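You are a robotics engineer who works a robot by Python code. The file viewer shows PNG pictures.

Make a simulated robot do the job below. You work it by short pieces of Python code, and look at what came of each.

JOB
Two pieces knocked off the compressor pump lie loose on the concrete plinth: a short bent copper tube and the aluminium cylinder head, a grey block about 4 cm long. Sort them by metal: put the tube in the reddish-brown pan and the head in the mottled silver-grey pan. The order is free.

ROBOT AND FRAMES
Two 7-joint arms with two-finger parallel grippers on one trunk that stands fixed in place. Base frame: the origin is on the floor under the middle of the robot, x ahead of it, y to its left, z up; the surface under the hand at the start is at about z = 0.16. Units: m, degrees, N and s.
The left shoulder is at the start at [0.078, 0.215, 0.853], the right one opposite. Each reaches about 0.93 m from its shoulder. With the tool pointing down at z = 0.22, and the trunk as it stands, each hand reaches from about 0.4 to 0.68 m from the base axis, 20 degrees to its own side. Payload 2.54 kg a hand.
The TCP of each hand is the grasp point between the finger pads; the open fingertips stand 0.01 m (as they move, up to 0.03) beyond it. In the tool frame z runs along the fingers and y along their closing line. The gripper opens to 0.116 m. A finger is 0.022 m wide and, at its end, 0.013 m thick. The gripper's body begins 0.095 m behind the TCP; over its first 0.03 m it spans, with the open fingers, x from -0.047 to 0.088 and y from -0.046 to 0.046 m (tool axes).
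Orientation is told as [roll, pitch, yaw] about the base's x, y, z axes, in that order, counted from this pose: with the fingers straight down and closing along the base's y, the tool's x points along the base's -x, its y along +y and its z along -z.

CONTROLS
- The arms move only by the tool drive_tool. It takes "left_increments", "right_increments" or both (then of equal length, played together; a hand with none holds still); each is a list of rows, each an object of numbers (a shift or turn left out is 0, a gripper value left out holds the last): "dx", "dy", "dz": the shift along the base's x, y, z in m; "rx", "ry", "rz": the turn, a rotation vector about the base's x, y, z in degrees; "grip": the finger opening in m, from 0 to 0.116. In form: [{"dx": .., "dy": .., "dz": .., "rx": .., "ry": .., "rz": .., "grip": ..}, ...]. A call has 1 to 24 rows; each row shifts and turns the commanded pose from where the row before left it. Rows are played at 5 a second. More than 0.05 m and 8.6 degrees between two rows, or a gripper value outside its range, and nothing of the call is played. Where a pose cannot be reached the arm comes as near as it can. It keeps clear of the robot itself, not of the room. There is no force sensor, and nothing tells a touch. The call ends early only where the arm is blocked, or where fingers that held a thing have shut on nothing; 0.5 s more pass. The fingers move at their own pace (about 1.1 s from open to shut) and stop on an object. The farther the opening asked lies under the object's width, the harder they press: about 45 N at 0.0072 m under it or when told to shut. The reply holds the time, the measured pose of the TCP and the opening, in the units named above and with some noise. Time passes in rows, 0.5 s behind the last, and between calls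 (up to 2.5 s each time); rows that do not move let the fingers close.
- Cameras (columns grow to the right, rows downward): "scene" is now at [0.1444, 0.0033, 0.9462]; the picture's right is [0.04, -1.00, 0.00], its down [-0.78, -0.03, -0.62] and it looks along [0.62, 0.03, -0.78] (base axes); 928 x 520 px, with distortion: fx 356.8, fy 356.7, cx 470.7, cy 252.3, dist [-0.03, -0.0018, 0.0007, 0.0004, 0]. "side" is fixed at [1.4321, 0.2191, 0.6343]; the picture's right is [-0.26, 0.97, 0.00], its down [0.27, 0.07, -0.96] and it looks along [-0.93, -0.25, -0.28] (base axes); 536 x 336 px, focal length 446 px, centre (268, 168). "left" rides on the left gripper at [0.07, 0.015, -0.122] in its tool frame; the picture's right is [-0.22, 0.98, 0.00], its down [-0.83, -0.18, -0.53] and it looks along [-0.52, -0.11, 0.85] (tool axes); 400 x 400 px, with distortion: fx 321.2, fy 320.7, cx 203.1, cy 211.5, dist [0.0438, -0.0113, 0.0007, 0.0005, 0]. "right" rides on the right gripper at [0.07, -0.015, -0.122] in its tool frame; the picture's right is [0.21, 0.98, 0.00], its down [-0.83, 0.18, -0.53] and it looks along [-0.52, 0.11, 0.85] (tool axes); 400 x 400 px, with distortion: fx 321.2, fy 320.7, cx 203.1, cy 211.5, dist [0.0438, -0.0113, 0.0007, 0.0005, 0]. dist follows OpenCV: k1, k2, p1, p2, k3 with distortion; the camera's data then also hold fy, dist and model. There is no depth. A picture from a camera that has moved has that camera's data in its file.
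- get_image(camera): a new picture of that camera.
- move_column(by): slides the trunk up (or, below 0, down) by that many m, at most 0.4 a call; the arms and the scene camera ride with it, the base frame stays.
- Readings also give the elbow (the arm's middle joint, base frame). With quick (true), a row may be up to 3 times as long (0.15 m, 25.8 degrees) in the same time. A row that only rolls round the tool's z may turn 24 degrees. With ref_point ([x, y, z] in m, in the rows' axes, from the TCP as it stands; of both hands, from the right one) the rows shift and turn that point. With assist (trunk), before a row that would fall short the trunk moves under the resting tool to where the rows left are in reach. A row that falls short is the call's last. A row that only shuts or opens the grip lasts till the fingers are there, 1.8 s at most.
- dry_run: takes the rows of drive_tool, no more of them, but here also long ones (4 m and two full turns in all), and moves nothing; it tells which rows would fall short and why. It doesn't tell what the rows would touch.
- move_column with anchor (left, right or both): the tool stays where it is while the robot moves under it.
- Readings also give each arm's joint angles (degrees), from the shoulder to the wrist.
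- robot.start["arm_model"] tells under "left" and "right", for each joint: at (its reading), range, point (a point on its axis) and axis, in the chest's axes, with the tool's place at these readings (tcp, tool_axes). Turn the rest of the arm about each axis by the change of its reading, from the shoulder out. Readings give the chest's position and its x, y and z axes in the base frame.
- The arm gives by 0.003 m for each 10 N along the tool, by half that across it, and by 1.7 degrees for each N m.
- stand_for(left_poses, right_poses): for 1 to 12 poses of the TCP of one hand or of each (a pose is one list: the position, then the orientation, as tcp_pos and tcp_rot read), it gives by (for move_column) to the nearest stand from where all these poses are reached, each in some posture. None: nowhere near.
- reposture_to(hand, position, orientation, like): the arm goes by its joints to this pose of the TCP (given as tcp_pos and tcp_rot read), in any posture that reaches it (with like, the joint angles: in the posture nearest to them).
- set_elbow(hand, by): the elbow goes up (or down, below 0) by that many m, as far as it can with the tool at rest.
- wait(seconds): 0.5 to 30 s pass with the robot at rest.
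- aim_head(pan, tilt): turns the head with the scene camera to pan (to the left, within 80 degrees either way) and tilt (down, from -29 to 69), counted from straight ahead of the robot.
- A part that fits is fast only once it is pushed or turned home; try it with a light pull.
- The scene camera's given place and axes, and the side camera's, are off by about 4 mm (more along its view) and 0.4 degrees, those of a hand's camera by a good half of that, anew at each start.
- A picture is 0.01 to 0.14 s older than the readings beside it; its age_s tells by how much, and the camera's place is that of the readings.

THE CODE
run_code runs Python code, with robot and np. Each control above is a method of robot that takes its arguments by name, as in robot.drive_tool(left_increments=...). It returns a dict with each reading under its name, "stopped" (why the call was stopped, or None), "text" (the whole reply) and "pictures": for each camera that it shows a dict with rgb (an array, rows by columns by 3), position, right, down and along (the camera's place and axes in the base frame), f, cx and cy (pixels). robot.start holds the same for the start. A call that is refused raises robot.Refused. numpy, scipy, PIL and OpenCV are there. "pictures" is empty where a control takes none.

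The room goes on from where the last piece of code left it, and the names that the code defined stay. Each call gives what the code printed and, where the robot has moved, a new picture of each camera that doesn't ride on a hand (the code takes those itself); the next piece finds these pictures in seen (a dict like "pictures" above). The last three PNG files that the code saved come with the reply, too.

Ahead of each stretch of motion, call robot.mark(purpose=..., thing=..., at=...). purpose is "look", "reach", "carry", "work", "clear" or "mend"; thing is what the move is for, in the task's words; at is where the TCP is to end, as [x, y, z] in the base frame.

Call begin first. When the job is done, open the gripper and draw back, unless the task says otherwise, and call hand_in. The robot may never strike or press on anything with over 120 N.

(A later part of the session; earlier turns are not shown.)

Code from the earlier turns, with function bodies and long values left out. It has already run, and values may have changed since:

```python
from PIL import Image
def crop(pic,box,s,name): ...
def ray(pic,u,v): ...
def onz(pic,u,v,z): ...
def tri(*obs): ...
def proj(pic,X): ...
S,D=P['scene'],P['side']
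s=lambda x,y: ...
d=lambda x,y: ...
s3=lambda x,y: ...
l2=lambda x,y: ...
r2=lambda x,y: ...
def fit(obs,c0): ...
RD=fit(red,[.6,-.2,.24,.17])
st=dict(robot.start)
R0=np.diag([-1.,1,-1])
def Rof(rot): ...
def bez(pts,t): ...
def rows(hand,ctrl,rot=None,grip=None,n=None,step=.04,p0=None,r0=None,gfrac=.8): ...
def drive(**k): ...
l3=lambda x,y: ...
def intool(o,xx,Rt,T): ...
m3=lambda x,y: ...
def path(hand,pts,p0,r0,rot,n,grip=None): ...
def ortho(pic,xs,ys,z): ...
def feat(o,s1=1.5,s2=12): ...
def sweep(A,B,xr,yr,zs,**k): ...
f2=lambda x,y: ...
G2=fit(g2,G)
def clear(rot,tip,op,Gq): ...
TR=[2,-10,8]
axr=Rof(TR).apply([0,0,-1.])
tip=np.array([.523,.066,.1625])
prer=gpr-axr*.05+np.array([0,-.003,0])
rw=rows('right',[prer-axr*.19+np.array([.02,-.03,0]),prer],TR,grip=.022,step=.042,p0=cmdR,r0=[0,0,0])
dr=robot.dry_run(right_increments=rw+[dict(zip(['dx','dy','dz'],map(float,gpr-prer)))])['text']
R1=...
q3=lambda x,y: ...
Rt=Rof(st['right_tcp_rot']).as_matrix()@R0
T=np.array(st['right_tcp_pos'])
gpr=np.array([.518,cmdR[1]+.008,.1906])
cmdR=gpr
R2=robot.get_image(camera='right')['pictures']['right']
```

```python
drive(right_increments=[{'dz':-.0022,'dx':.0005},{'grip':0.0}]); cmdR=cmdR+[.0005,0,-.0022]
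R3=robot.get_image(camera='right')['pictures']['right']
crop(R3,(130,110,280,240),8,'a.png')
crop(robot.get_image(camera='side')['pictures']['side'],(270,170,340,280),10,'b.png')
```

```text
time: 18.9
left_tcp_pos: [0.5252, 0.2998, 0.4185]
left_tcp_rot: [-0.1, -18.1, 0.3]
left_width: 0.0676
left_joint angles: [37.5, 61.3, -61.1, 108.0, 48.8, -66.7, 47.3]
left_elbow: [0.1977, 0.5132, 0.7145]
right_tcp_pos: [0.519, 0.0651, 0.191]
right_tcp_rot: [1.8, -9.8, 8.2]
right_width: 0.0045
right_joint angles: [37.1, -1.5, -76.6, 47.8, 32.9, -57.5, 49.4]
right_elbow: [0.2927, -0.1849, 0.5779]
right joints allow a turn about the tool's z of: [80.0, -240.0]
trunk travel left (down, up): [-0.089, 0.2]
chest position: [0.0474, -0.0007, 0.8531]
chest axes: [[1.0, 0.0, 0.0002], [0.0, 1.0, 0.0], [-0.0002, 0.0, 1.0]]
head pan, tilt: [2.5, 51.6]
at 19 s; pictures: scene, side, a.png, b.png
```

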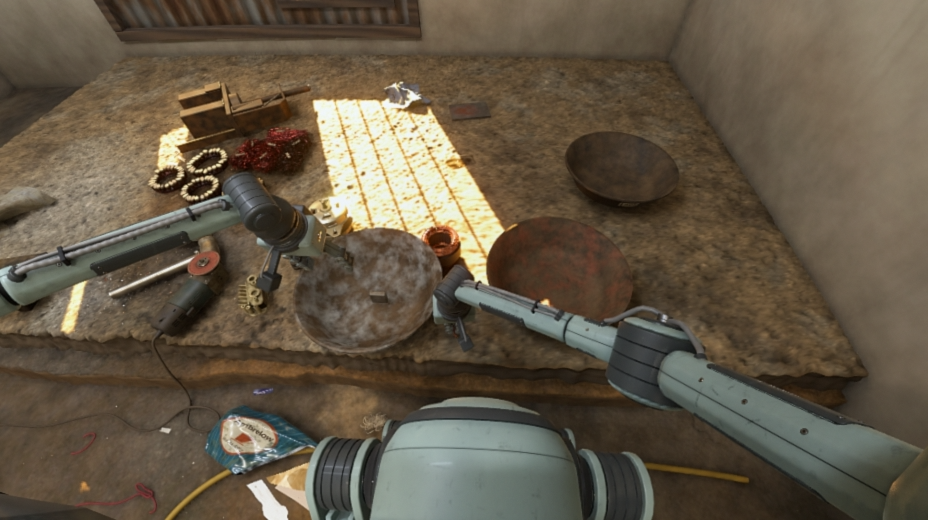

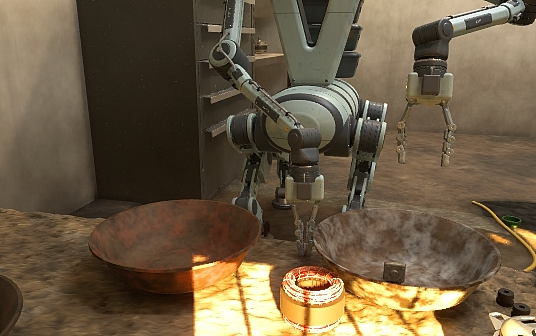

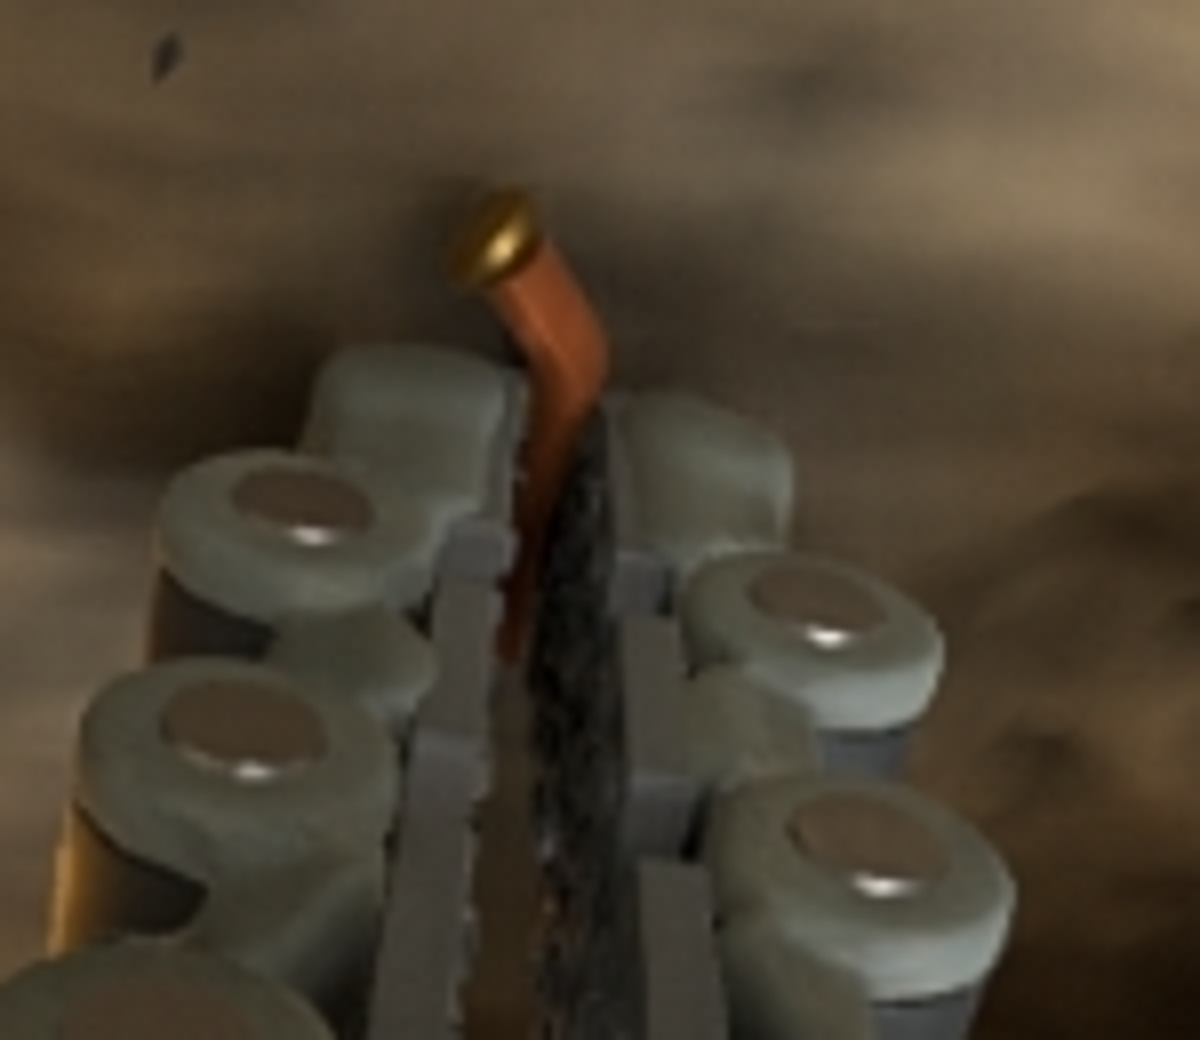

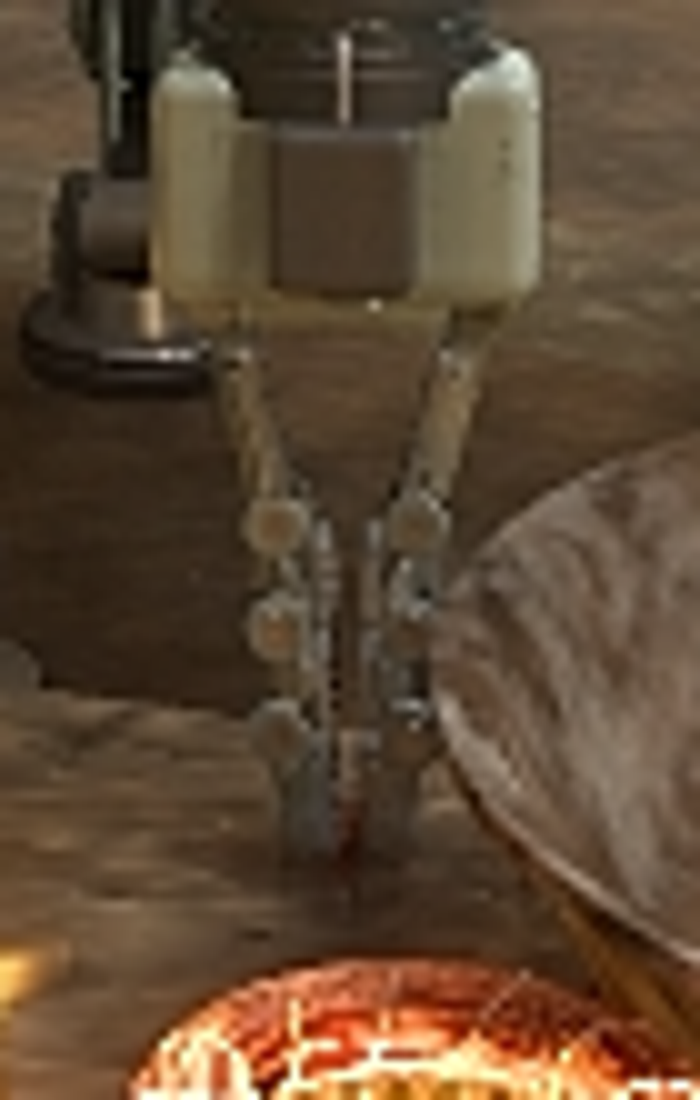

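```python
for tx in (.635,.62,.605):
    tgt=np.array([tx,-.178,.1965])
    rw,Q=path('right',[[.512,.060,.25],[.522,.025,.305],[.565,-.06,.325],[tx-.018,-.15,.29],[tx-.003,-.174,.235],tgt],cmdR,TR,TR,19)
    dr=robot.dry_run(right_increments=rw)['text'];print(tx,dr)
    if dr.startswith('every'): break
if dr.startswith('every'):
    robot.mark(purpose='carry',thing='bent copper tube',at=list(map(float,tgt)))
    drive(right_increments=rw); cmdR=tgt
    R4=robot.get_image(camera='right')['pictures']['right']
    crop(R4,(0,0,400,400),3,'a.png')
```

```text
0.635 every row is in reach
time: 23.1
left_tcp_pos: [0.5252, 0.2997, 0.4185]
left_tcp_rot: [-0.1, -18.1, 0.3]
left_width: 0.0676
left_joint angles: [37.5, 61.3, -61.1, 108.0, 48.7, -66.7, 47.3]
left_elbow: [0.1954, 0.5126, 0.7113]
right_tcp_pos: [0.6356, -0.1797, 0.1975]
right_tcp_rot: [2.1, -10.2, 8.1]
right_width: 0.0001
right_joint angles: [43.5, 14.1, -65.4, 35.6, 53.4, -49.8, 13.3]
right_elbow: [0.3204, -0.2841, 0.6072]
right joints allow a turn about the tool's z of: [170.0, -190.0]
trunk travel left (down, up): [-0.089, 0.2]
chest position: [0.0475, -0.0007, 0.8533]
chest axes: [[1.0, 0.0, 0.0], [0.0, 1.0, 0.0], [0.0, 0.0, 1.0]]
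head pan, tilt: [2.5, 51.6]
at 23 s; pictures: scene, side, a.png
```

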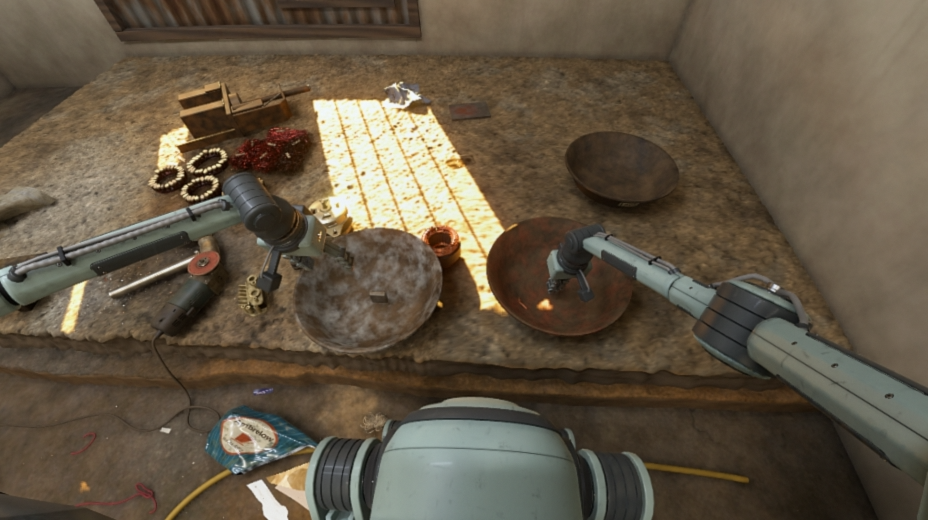

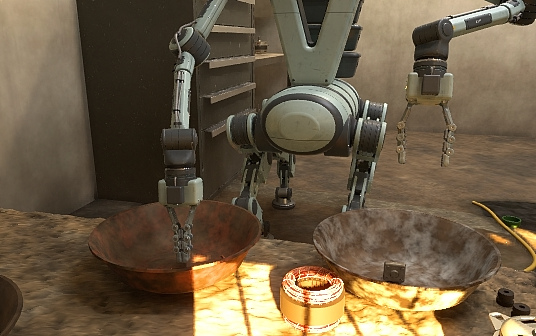

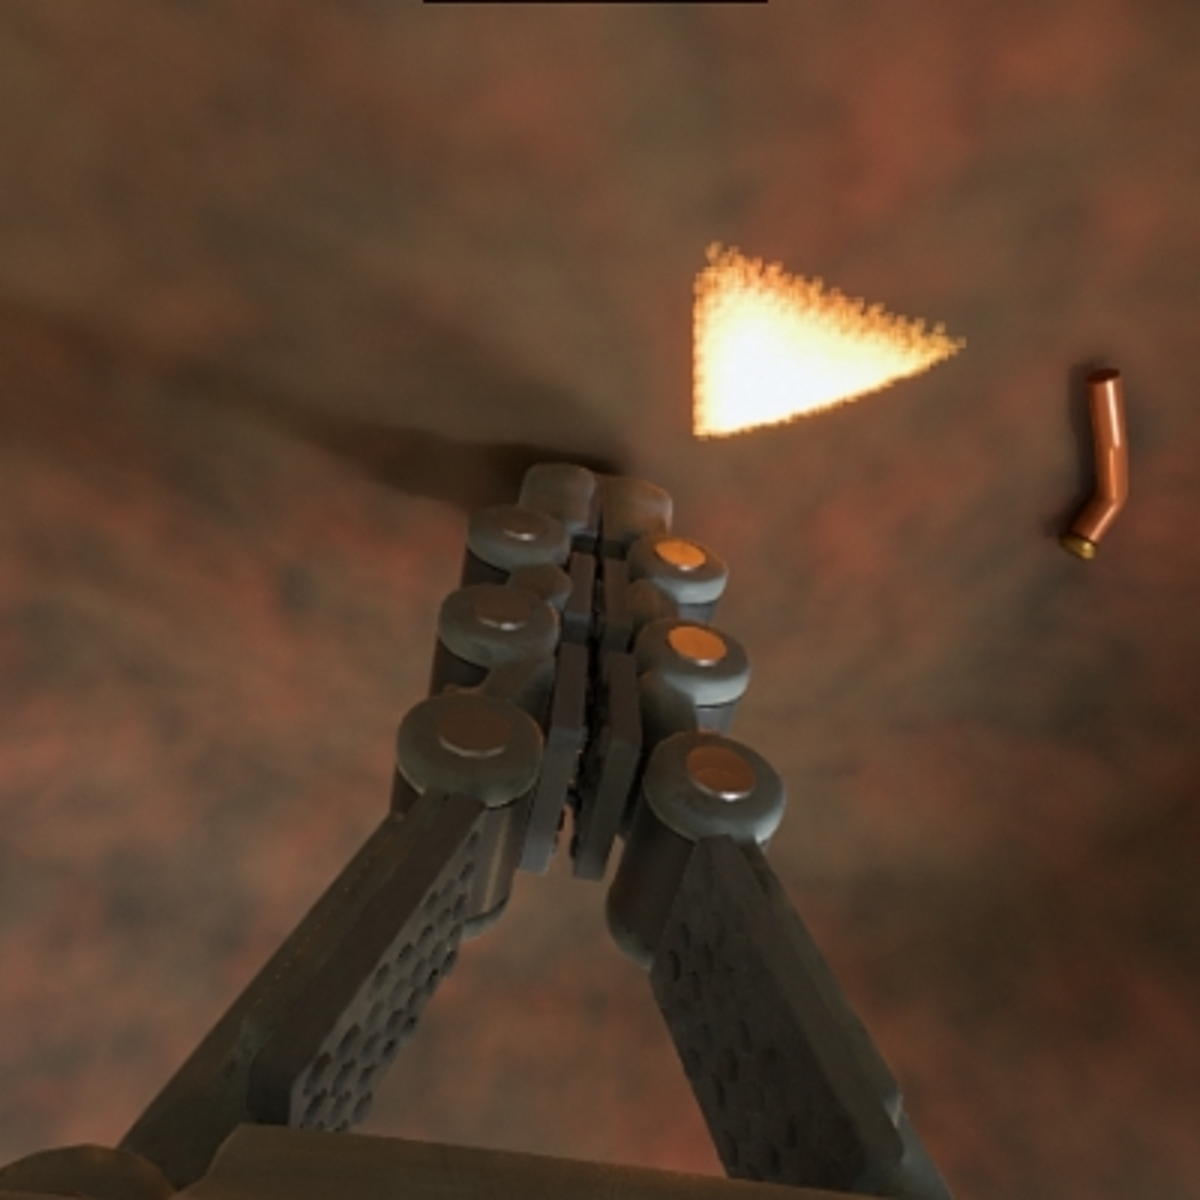

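```python
R5=robot.get_image(camera='right')['pictures']['right']
S5=robot.get_image(camera='scene')['pictures']['scene']
X=onz(R5,1110/3,460/3,.168);print(X,np.linalg.norm(X[:2]-RD[:2]), tri((R5,1110/3,460/3),(S5,522,304)))
a=np.hstack([R4['rgb'][100:200,330:400],R5['rgb'][100:200,330:400]])
Image.fromarray(a).resize((980,700),Image.BICUBIC).save('a.png')
crop(S5,(470,210,650,350),6,'b.png')
```

```text
[ 0.5999 -0.1041  0.168 ] 0.09485896040175934 (array([ 0.5998, -0.1048,  0.1691]), [0.0003, 0.0003])
at 23 s; pictures: a.png, b.png
```

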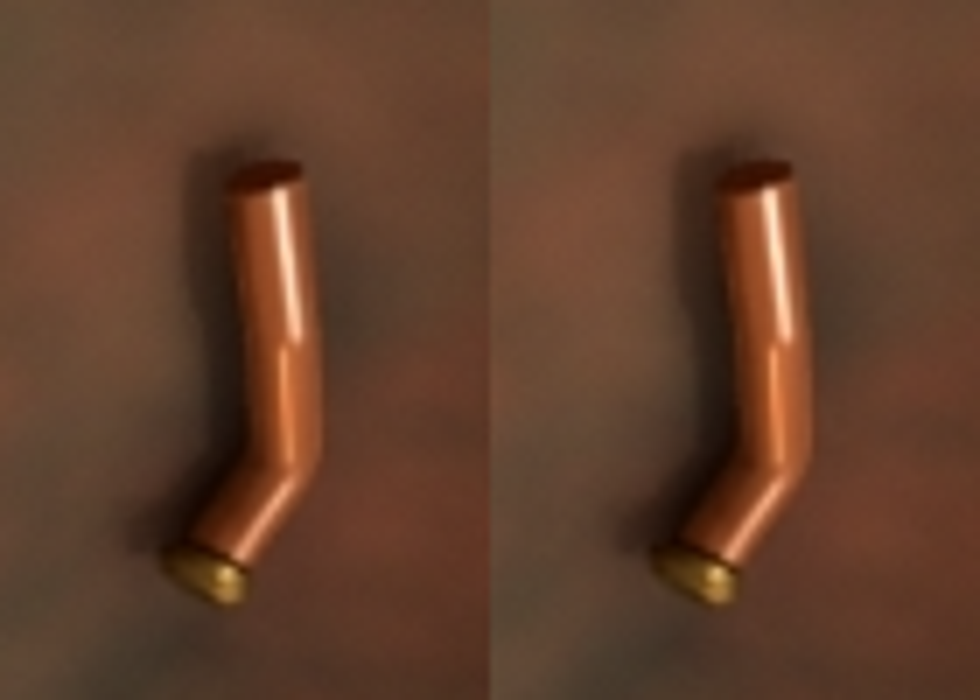

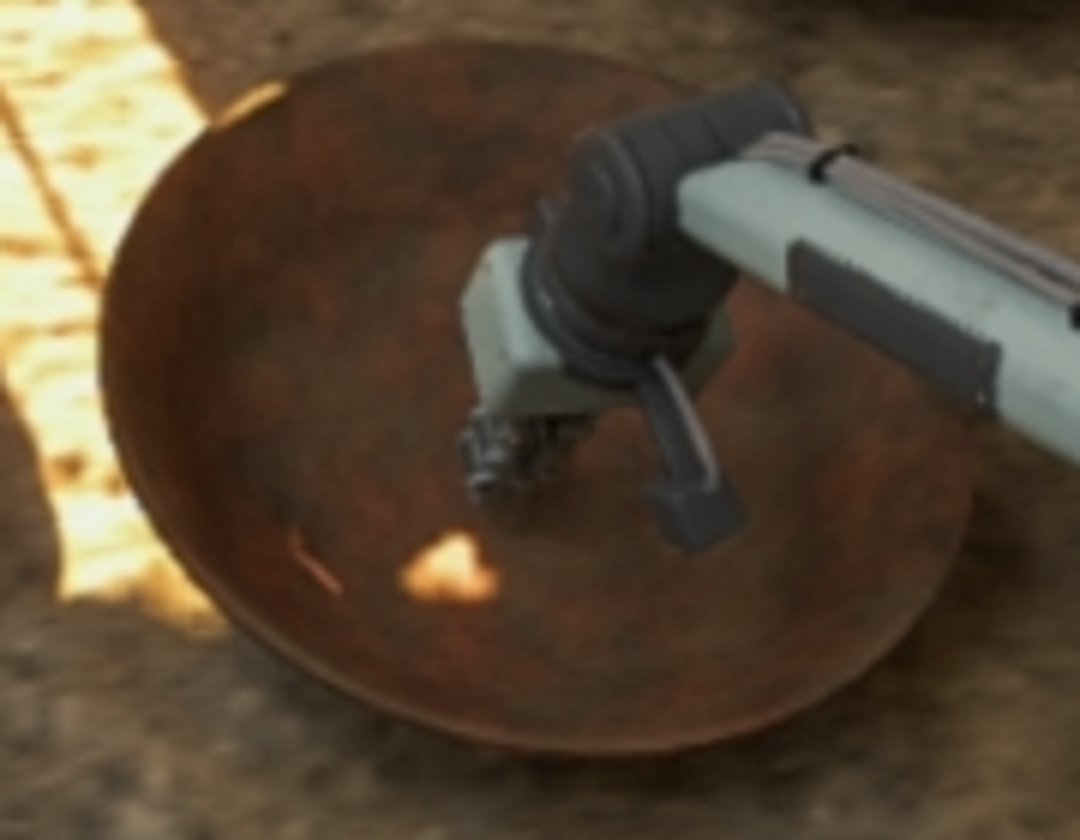

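```python
up=np.array([.58,-.24,.42])
robot.mark(purpose='clear',thing='bent copper tube',at=list(map(float,up)))
rw=rows('right',[cmdR+[-.015,0,.13],up],None,n=8,p0=cmdR)
for r in rw[1:]: r['grip']=.08
drive(right_increments=rw)
S6=robot.get_image(camera='scene')['pictures']['scene']
a=np.vstack([S['rgb'][190:370,280:650],S6['rgb'][190:370,280:650]])
Image.fromarray(a).resize((1110,1080),Image.BICUBIC).save('a.png')
crop(robot.get_image(camera='right')['pictures']['right'],(0,0,400,400),2,'b.png')
```

```text
time: 25.2
left_tcp_pos: [0.5252, 0.2998, 0.4185]
left_tcp_rot: [-0.1, -18.1, 0.3]
left_width: 0.0676
left_joint angles: [37.5, 61.3, -61.1, 108.0, 48.8, -66.7, 47.3]
left_elbow: [0.1964, 0.5136, 0.715]
right_tcp_pos: [0.5795, -0.2411, 0.4201]
right_tcp_rot: [2.0, -9.8, 8.0]
right_width: 0.0798
right_joint angles: [47.5, 46.8, -62.7, 92.4, 58.5, -76.1, 32.3]
right_elbow: [0.2711, -0.4568, 0.6874]
right joints allow a turn about the tool's z of: [190.0, -210.0]
trunk travel left (down, up): [-0.089, 0.2]
chest position: [0.0475, -0.0007, 0.8529]
chest axes: [[1.0, 0.0, 0.0], [0.0, 1.0, 0.0], [0.0, 0.0, 1.0]]
head pan, tilt: [2.5, 51.6]
at 25 s; pictures: scene, side, a.png, b.png
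```

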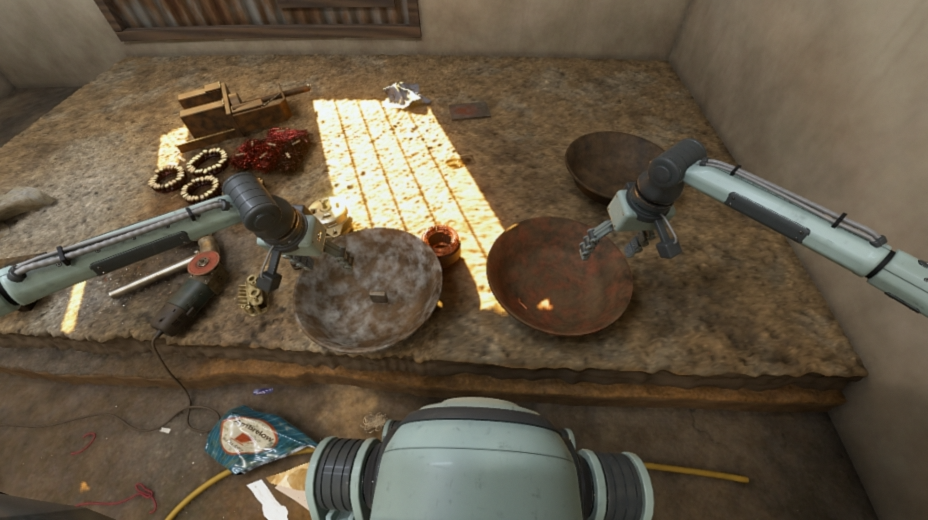

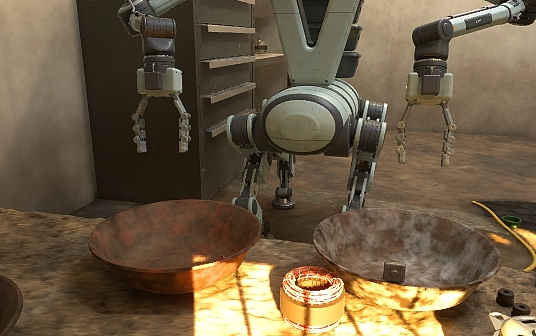

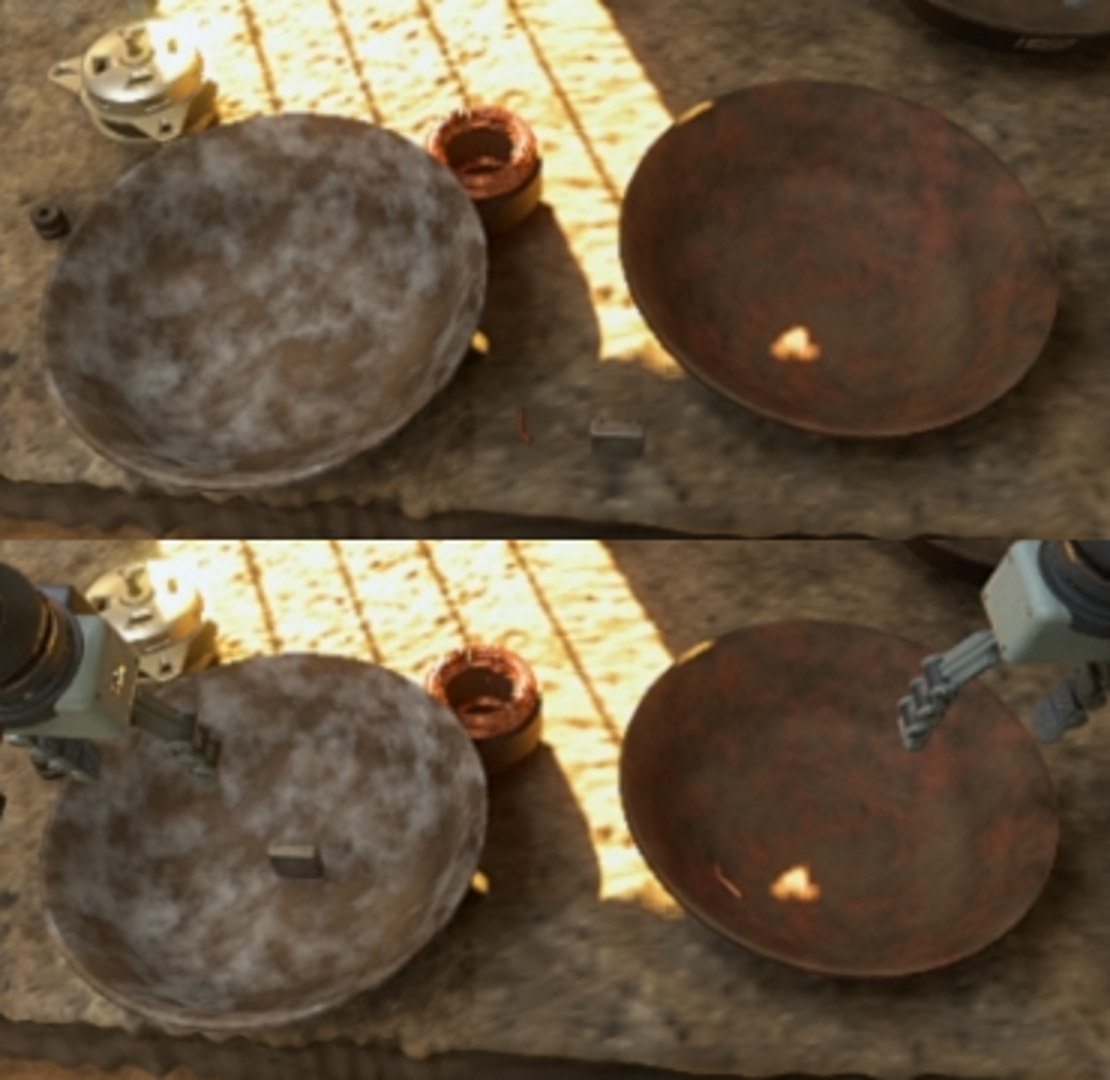

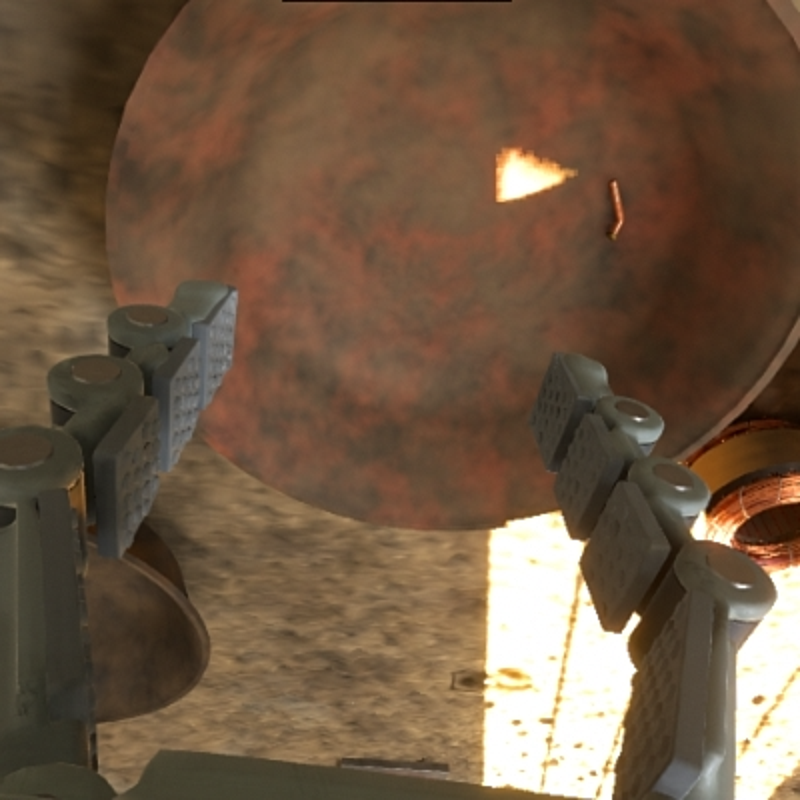

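Request:
hand_in()

```text
Handed in.
```

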